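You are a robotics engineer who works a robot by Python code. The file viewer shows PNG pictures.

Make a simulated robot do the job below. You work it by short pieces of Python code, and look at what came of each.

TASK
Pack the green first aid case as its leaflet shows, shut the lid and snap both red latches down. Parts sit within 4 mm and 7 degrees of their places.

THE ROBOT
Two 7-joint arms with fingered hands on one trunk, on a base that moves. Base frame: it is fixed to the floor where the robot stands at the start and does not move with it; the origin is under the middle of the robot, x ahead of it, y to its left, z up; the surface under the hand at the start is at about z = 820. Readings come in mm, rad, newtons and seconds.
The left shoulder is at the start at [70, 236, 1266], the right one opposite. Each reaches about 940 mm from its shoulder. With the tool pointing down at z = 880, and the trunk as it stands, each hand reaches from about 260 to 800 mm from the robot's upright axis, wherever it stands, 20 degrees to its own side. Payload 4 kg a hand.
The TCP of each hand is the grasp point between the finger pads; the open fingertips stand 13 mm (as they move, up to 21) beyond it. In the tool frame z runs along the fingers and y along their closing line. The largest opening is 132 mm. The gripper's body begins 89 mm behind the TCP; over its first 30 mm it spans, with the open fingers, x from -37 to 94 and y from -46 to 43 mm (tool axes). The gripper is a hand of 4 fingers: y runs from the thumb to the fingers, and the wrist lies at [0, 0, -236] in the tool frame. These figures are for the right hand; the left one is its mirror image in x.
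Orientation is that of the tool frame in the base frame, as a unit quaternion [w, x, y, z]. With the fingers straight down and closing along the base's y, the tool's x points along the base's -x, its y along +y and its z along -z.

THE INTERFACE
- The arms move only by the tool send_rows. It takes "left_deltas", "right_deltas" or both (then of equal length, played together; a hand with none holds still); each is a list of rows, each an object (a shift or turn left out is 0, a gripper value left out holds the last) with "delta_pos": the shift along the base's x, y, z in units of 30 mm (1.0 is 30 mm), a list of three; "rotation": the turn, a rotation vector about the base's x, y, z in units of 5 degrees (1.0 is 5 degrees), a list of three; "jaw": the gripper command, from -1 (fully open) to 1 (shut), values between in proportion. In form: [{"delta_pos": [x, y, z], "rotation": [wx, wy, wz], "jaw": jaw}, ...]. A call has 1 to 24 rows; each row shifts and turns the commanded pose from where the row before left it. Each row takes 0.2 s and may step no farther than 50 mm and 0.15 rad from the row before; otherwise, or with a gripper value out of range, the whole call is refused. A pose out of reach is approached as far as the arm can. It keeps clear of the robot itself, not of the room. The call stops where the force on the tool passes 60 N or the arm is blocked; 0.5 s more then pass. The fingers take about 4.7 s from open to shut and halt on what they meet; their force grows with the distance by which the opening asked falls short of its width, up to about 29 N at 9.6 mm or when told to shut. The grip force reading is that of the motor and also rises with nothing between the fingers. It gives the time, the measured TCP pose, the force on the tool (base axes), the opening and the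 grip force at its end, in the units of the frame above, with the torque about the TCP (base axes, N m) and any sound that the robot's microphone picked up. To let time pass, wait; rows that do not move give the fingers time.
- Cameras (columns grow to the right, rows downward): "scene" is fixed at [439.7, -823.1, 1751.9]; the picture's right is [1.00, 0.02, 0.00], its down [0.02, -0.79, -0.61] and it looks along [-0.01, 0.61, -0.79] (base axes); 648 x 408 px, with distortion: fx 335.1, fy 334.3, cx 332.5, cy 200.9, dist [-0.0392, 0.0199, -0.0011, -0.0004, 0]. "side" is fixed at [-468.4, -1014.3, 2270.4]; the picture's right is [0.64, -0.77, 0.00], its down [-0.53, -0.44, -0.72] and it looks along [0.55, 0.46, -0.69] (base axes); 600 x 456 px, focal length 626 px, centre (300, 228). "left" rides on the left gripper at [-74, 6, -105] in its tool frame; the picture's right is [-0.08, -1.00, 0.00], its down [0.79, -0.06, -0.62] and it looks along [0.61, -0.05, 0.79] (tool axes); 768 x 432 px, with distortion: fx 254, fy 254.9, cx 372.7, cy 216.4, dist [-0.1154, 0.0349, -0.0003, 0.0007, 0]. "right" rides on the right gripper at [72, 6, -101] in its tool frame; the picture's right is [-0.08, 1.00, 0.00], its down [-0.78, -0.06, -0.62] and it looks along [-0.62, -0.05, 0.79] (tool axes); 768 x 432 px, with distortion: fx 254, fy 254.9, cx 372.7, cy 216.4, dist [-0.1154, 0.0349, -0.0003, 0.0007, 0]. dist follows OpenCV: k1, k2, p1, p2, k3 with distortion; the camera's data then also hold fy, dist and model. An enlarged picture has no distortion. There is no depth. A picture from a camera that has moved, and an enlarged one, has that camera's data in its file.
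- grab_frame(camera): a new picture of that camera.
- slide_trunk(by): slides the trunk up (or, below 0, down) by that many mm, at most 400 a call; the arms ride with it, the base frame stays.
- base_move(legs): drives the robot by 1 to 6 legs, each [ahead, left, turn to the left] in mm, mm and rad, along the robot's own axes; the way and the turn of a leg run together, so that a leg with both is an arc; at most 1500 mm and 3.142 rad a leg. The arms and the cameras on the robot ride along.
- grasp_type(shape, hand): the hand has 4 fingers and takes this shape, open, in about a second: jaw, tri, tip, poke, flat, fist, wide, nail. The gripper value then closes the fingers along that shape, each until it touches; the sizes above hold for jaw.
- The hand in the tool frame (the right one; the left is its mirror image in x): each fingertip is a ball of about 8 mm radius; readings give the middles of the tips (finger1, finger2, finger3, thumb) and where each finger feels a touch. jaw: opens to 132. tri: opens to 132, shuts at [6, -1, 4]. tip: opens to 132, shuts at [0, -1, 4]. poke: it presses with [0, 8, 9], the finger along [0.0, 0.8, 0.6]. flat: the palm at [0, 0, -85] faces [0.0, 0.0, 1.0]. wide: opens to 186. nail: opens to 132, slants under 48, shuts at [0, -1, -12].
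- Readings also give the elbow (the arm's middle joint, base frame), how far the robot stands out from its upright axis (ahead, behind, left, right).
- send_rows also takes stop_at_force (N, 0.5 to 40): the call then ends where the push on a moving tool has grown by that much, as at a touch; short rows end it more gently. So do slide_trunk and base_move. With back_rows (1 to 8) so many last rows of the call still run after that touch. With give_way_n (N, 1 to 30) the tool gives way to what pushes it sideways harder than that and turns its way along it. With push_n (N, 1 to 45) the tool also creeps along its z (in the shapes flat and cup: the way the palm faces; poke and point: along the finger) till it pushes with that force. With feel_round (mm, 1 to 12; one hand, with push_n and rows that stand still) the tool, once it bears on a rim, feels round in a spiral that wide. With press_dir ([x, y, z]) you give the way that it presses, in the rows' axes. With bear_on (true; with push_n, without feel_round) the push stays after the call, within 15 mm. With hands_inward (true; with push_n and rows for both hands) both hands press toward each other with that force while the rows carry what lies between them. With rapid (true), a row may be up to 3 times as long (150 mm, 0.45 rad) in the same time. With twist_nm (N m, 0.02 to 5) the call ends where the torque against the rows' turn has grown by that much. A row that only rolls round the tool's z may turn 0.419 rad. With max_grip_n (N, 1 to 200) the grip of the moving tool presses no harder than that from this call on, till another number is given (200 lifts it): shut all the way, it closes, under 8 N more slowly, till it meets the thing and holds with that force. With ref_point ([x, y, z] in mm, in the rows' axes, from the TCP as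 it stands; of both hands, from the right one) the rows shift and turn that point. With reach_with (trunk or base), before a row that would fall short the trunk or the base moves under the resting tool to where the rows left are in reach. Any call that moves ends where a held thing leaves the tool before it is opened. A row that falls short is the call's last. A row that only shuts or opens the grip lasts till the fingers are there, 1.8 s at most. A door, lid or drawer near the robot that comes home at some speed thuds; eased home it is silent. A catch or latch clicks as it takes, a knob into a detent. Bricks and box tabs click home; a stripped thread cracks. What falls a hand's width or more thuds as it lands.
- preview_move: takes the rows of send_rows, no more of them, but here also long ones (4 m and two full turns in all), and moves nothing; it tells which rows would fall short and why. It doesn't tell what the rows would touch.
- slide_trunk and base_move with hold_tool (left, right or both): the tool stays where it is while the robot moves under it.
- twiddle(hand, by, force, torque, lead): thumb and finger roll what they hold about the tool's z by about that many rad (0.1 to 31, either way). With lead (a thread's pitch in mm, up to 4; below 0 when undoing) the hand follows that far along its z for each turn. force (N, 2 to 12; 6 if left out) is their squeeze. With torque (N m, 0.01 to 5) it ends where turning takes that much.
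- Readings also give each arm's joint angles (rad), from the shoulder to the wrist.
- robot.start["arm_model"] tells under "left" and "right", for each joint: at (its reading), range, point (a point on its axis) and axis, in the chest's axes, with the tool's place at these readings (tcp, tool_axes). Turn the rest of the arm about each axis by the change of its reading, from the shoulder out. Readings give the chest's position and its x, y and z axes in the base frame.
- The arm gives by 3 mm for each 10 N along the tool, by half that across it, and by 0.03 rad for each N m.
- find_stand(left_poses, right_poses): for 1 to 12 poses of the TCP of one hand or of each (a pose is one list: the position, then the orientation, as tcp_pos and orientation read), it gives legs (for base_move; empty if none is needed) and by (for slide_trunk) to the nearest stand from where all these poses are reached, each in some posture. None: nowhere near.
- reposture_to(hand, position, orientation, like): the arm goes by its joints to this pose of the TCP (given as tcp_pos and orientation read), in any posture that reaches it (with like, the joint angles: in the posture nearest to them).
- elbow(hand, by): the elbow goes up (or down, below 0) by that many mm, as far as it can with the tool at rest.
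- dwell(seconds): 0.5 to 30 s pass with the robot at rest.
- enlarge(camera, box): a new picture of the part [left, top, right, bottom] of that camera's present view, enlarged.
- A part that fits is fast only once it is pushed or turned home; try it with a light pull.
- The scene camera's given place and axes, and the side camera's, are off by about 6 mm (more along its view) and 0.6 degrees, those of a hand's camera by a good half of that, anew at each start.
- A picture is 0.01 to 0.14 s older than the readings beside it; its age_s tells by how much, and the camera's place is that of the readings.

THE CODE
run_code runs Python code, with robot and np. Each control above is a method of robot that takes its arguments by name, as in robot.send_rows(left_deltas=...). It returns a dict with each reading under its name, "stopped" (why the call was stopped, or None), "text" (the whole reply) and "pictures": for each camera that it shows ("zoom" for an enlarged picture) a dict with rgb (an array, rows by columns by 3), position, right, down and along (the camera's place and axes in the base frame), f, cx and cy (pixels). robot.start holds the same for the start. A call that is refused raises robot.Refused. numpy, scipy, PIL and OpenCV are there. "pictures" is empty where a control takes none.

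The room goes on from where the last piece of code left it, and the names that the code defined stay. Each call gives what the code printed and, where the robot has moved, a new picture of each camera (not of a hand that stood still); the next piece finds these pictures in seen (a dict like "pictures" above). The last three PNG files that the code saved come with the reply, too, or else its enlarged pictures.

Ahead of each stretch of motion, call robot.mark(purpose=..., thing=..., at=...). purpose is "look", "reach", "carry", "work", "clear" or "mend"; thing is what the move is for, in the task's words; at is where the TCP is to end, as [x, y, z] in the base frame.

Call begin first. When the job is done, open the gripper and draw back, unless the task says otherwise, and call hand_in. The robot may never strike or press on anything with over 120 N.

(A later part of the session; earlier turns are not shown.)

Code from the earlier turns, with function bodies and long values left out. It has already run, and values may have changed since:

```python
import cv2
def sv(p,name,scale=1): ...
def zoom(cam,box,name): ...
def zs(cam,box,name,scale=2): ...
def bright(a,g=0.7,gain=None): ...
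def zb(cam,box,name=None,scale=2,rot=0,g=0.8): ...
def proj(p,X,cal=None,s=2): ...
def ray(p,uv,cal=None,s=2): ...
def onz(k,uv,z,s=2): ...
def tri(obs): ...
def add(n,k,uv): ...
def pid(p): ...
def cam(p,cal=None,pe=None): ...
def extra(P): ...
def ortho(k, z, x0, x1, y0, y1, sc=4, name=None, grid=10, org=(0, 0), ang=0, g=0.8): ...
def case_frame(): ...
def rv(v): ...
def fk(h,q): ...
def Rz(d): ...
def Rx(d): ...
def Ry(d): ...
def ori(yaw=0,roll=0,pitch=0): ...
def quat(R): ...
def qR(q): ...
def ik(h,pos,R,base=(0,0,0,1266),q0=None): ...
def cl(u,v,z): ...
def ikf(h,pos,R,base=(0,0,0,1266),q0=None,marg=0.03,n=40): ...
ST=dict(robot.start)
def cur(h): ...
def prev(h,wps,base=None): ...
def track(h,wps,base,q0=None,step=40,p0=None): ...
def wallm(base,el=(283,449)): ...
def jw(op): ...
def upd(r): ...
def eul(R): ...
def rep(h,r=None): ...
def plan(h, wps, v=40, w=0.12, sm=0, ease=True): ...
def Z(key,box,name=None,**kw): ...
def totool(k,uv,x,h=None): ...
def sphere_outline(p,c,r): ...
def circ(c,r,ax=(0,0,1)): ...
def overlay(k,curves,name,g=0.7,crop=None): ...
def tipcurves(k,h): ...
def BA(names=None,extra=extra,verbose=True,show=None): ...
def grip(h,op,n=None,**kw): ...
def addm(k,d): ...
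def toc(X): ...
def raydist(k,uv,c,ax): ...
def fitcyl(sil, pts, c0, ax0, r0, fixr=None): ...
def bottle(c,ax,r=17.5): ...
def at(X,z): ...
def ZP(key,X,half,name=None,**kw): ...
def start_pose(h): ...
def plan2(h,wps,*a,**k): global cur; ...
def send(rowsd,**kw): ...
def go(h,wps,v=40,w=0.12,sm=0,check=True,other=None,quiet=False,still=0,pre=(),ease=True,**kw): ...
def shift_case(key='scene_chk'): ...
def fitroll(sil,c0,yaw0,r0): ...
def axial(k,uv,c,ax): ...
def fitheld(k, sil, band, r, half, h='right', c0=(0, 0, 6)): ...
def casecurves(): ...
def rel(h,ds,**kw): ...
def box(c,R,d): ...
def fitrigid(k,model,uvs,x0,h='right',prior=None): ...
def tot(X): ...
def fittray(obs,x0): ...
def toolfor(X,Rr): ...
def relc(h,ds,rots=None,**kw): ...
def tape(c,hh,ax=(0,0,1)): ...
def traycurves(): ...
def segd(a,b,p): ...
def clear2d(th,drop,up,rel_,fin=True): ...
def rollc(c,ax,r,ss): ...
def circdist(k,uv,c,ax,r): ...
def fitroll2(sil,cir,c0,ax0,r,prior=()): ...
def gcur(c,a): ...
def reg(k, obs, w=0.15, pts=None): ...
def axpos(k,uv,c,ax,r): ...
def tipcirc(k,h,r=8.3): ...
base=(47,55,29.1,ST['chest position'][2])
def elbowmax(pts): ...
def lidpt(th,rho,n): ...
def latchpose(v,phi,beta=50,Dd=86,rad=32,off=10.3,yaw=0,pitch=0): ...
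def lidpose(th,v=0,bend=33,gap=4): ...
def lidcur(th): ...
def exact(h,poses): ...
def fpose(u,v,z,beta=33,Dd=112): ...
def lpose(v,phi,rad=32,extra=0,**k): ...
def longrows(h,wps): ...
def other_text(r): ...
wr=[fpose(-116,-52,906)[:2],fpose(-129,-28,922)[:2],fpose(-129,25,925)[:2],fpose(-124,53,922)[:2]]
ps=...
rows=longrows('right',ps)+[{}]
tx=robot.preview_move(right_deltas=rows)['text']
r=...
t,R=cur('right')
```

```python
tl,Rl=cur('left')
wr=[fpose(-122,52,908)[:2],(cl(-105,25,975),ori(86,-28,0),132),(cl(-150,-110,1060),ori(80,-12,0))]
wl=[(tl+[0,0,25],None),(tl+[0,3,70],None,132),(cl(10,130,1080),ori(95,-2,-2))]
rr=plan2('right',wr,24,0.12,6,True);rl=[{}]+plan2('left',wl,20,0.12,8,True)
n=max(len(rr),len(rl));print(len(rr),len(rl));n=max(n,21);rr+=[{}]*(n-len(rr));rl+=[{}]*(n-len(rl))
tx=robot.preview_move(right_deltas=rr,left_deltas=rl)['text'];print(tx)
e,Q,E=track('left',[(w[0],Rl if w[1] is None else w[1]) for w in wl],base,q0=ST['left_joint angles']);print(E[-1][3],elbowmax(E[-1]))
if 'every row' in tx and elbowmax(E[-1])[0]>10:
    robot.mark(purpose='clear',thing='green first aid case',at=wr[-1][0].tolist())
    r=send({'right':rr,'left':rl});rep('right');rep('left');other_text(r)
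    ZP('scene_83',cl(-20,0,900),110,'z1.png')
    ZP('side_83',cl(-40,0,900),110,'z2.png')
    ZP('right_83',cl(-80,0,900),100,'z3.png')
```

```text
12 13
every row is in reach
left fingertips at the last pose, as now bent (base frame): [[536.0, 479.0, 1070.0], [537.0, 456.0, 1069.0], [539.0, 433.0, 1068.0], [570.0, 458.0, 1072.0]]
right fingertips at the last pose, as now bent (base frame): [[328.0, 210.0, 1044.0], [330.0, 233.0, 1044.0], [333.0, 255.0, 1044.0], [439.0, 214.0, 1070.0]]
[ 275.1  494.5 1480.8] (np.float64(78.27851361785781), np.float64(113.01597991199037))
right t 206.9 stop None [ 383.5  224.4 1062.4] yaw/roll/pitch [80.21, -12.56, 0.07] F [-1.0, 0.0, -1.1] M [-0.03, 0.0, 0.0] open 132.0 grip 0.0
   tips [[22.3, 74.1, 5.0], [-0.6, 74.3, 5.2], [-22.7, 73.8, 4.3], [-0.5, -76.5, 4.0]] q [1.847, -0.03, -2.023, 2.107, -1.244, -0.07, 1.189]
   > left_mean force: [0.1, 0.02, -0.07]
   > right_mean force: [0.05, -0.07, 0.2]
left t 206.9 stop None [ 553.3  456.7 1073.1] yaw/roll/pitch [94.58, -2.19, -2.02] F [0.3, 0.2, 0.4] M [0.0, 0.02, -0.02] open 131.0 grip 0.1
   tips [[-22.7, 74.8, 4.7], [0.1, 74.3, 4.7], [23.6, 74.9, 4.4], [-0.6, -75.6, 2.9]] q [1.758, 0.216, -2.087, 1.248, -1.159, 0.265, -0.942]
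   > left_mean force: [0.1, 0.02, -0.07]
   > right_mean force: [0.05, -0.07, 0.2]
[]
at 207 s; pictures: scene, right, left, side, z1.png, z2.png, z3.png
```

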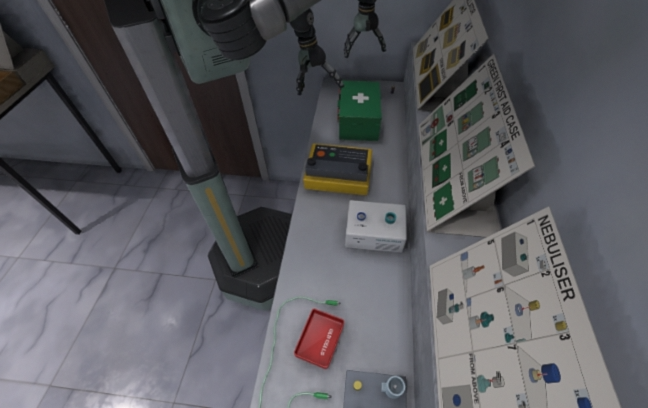

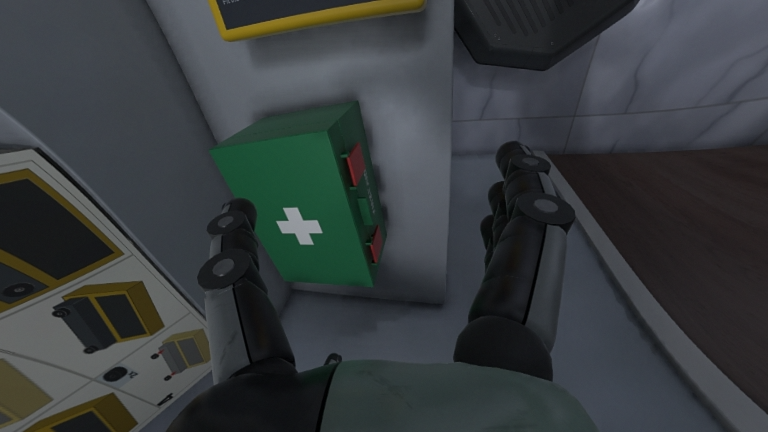

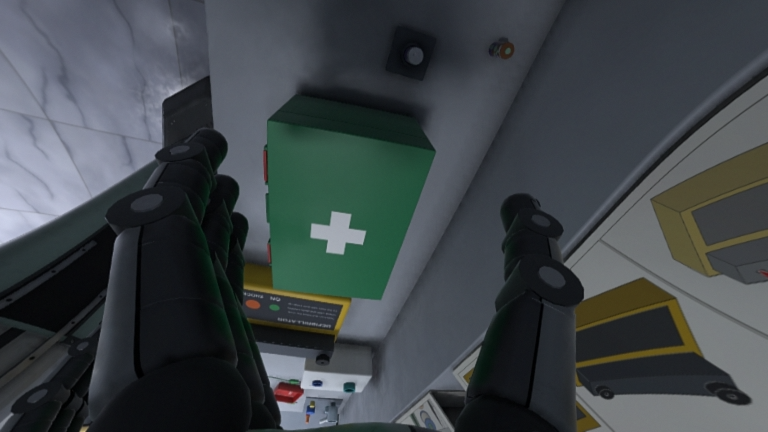

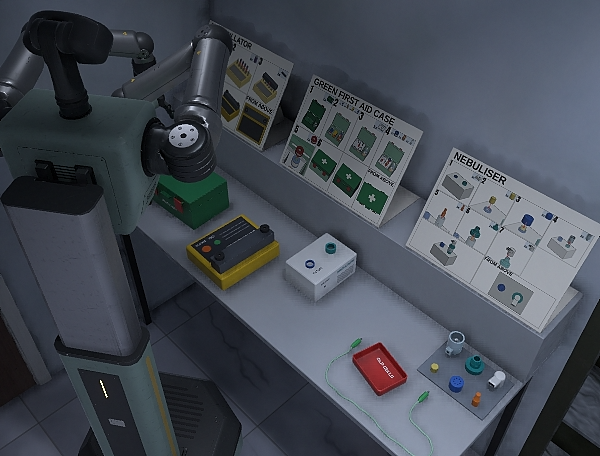

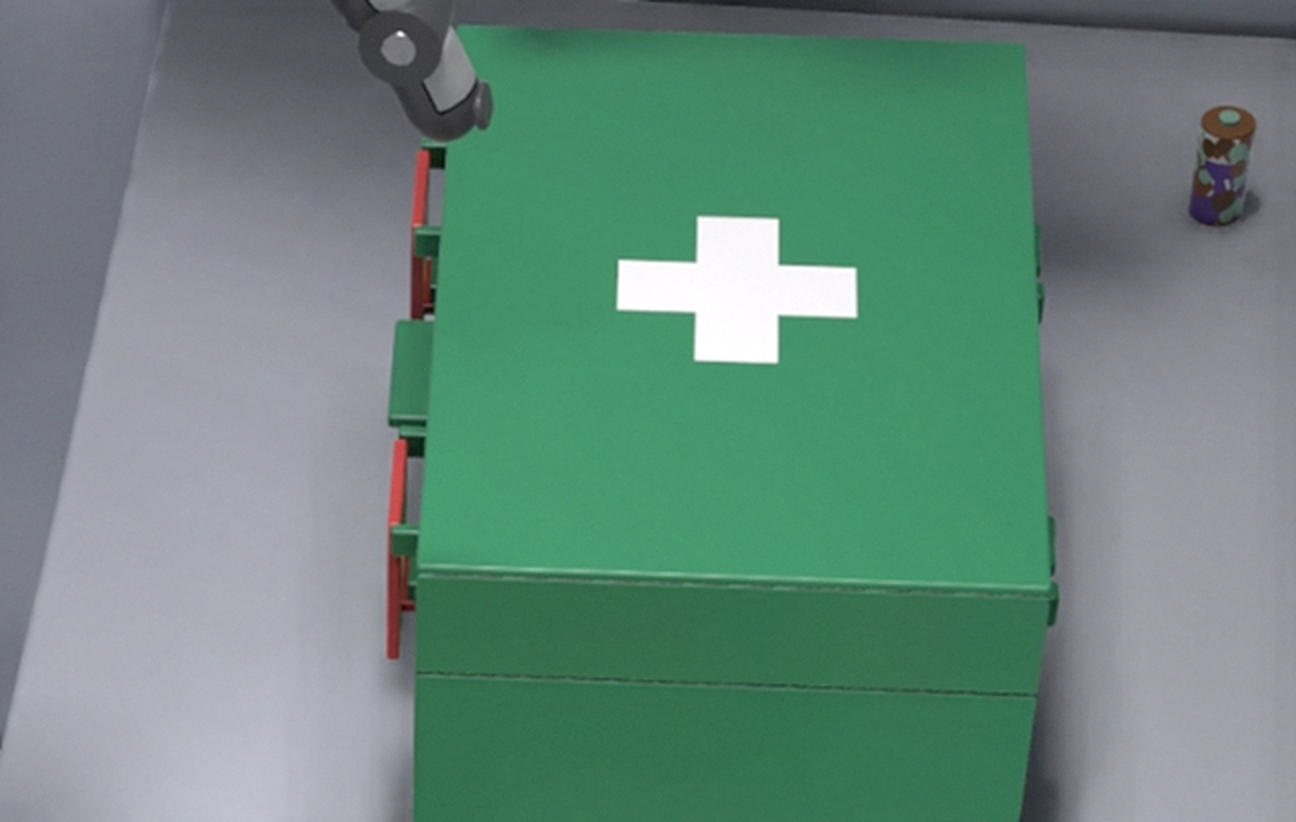

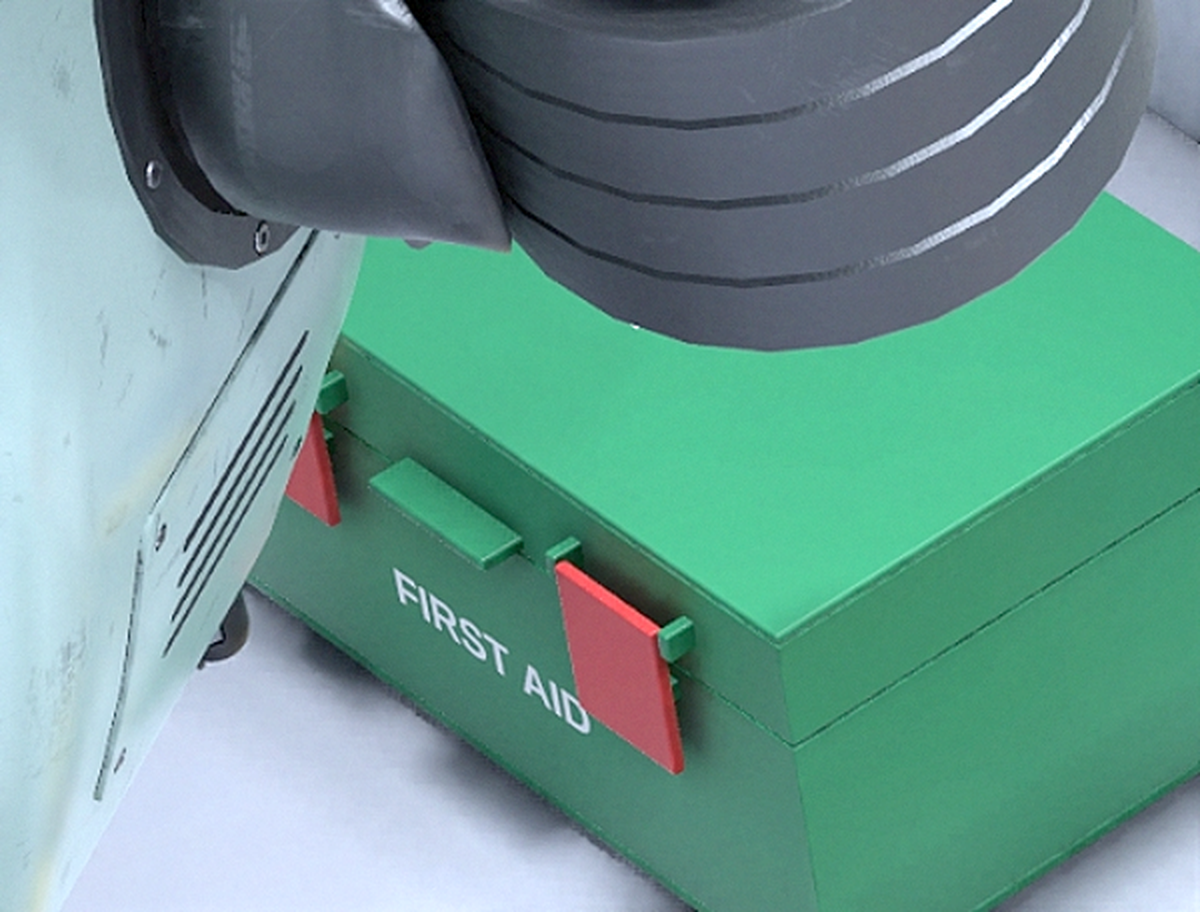

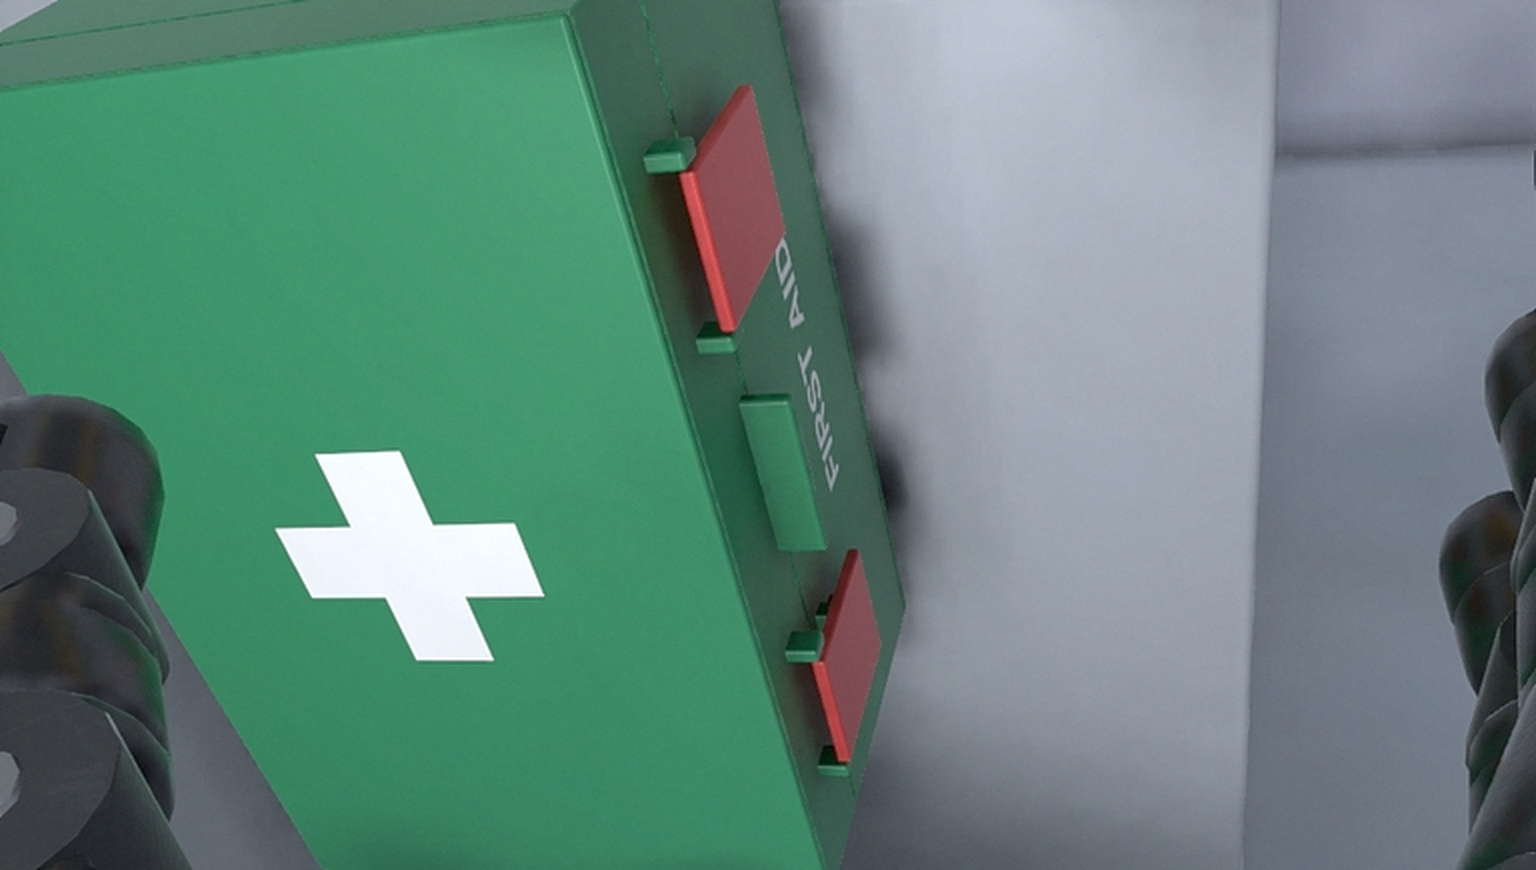

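```python
a0=robot.start['pictures']['scene']['rgb'];a1=robot.grab_frame(camera='scene')['pictures']['scene']['rgb']
cr=lambda x:x[0:408,250:560]
df=np.clip(np.abs(cv2.GaussianBlur(a0,(3,3),0).astype(int)-cv2.GaussianBlur(a1,(3,3),0))*4,0,255).astype(np.uint8)
sv(np.hstack([bright(cr(a0),0.8),bright(cr(a1),0.8),cr(df)]),'z1.png',2)
print('latch tips',toc(tri({'side_83':(676,771),'right_83':(751,86)})),toc(tri({'side_83':(333,524),'right_83':(857,551)})),'top',toc(tri({'side_83':(654,636),'right_83':(693,175)})),'corner',toc(tri({'side_83':(779,638),'right_83':(569,14)})))
```

```text
latch tips [-87.7 -81.6 882.4] [-86.3  50.5 879.9] top [-86.  -79.5 922.5] corner [ -78.7 -118.6  940.7]
at 207 s; pictures: z1.png
```

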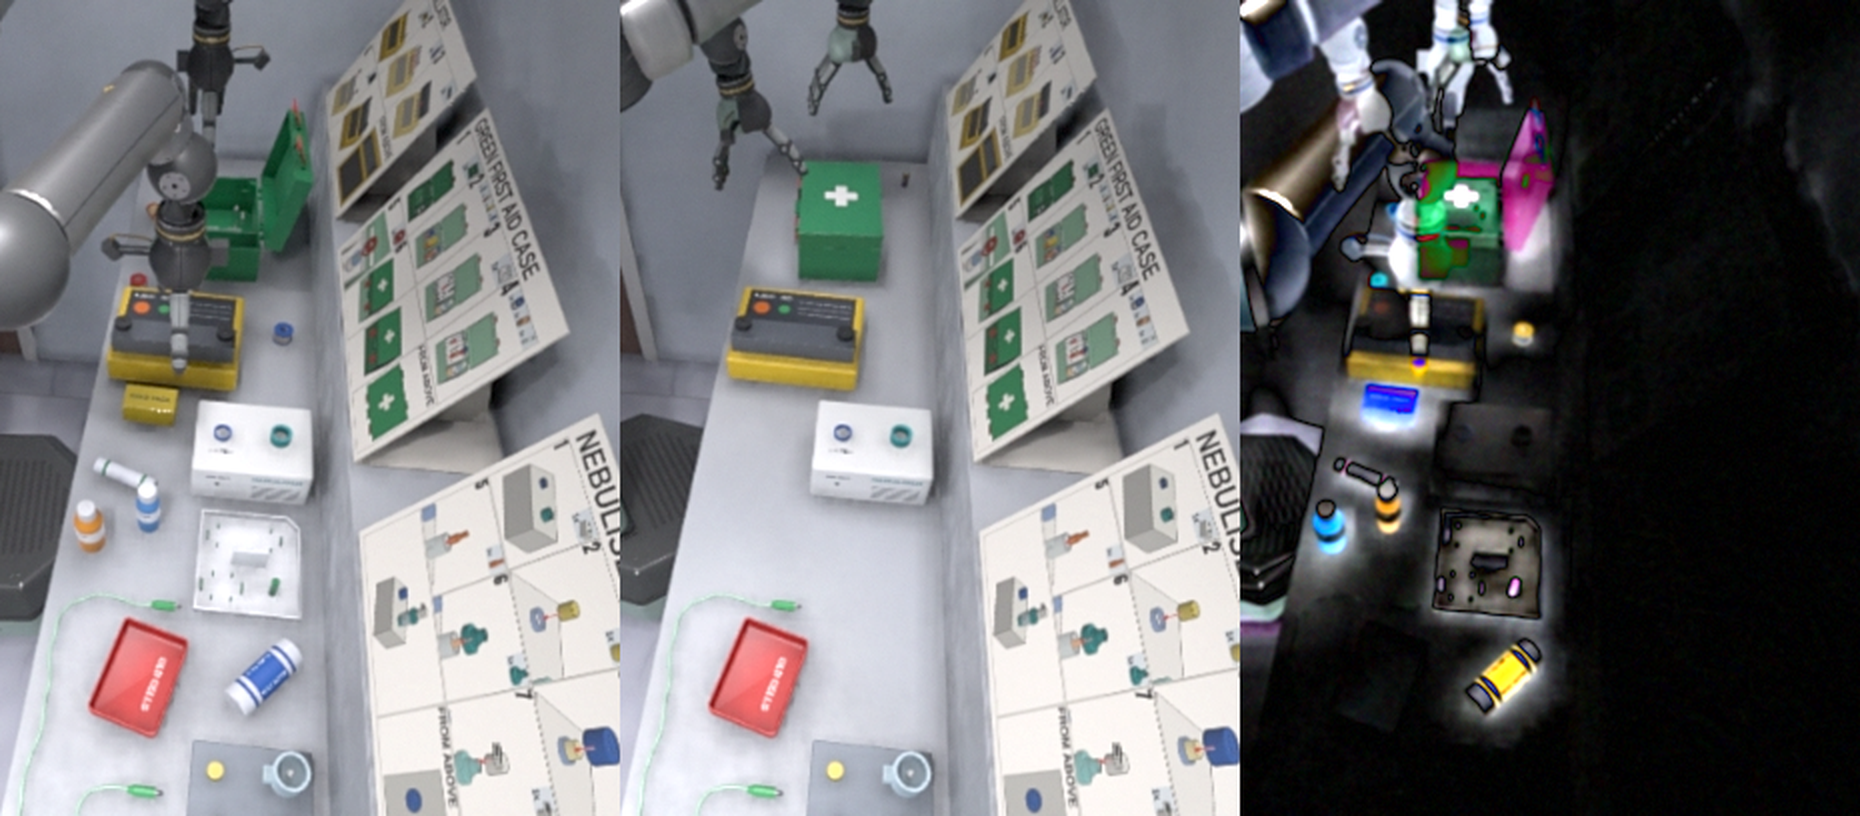

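Request:
hand_in()

```text
Handed in.
```

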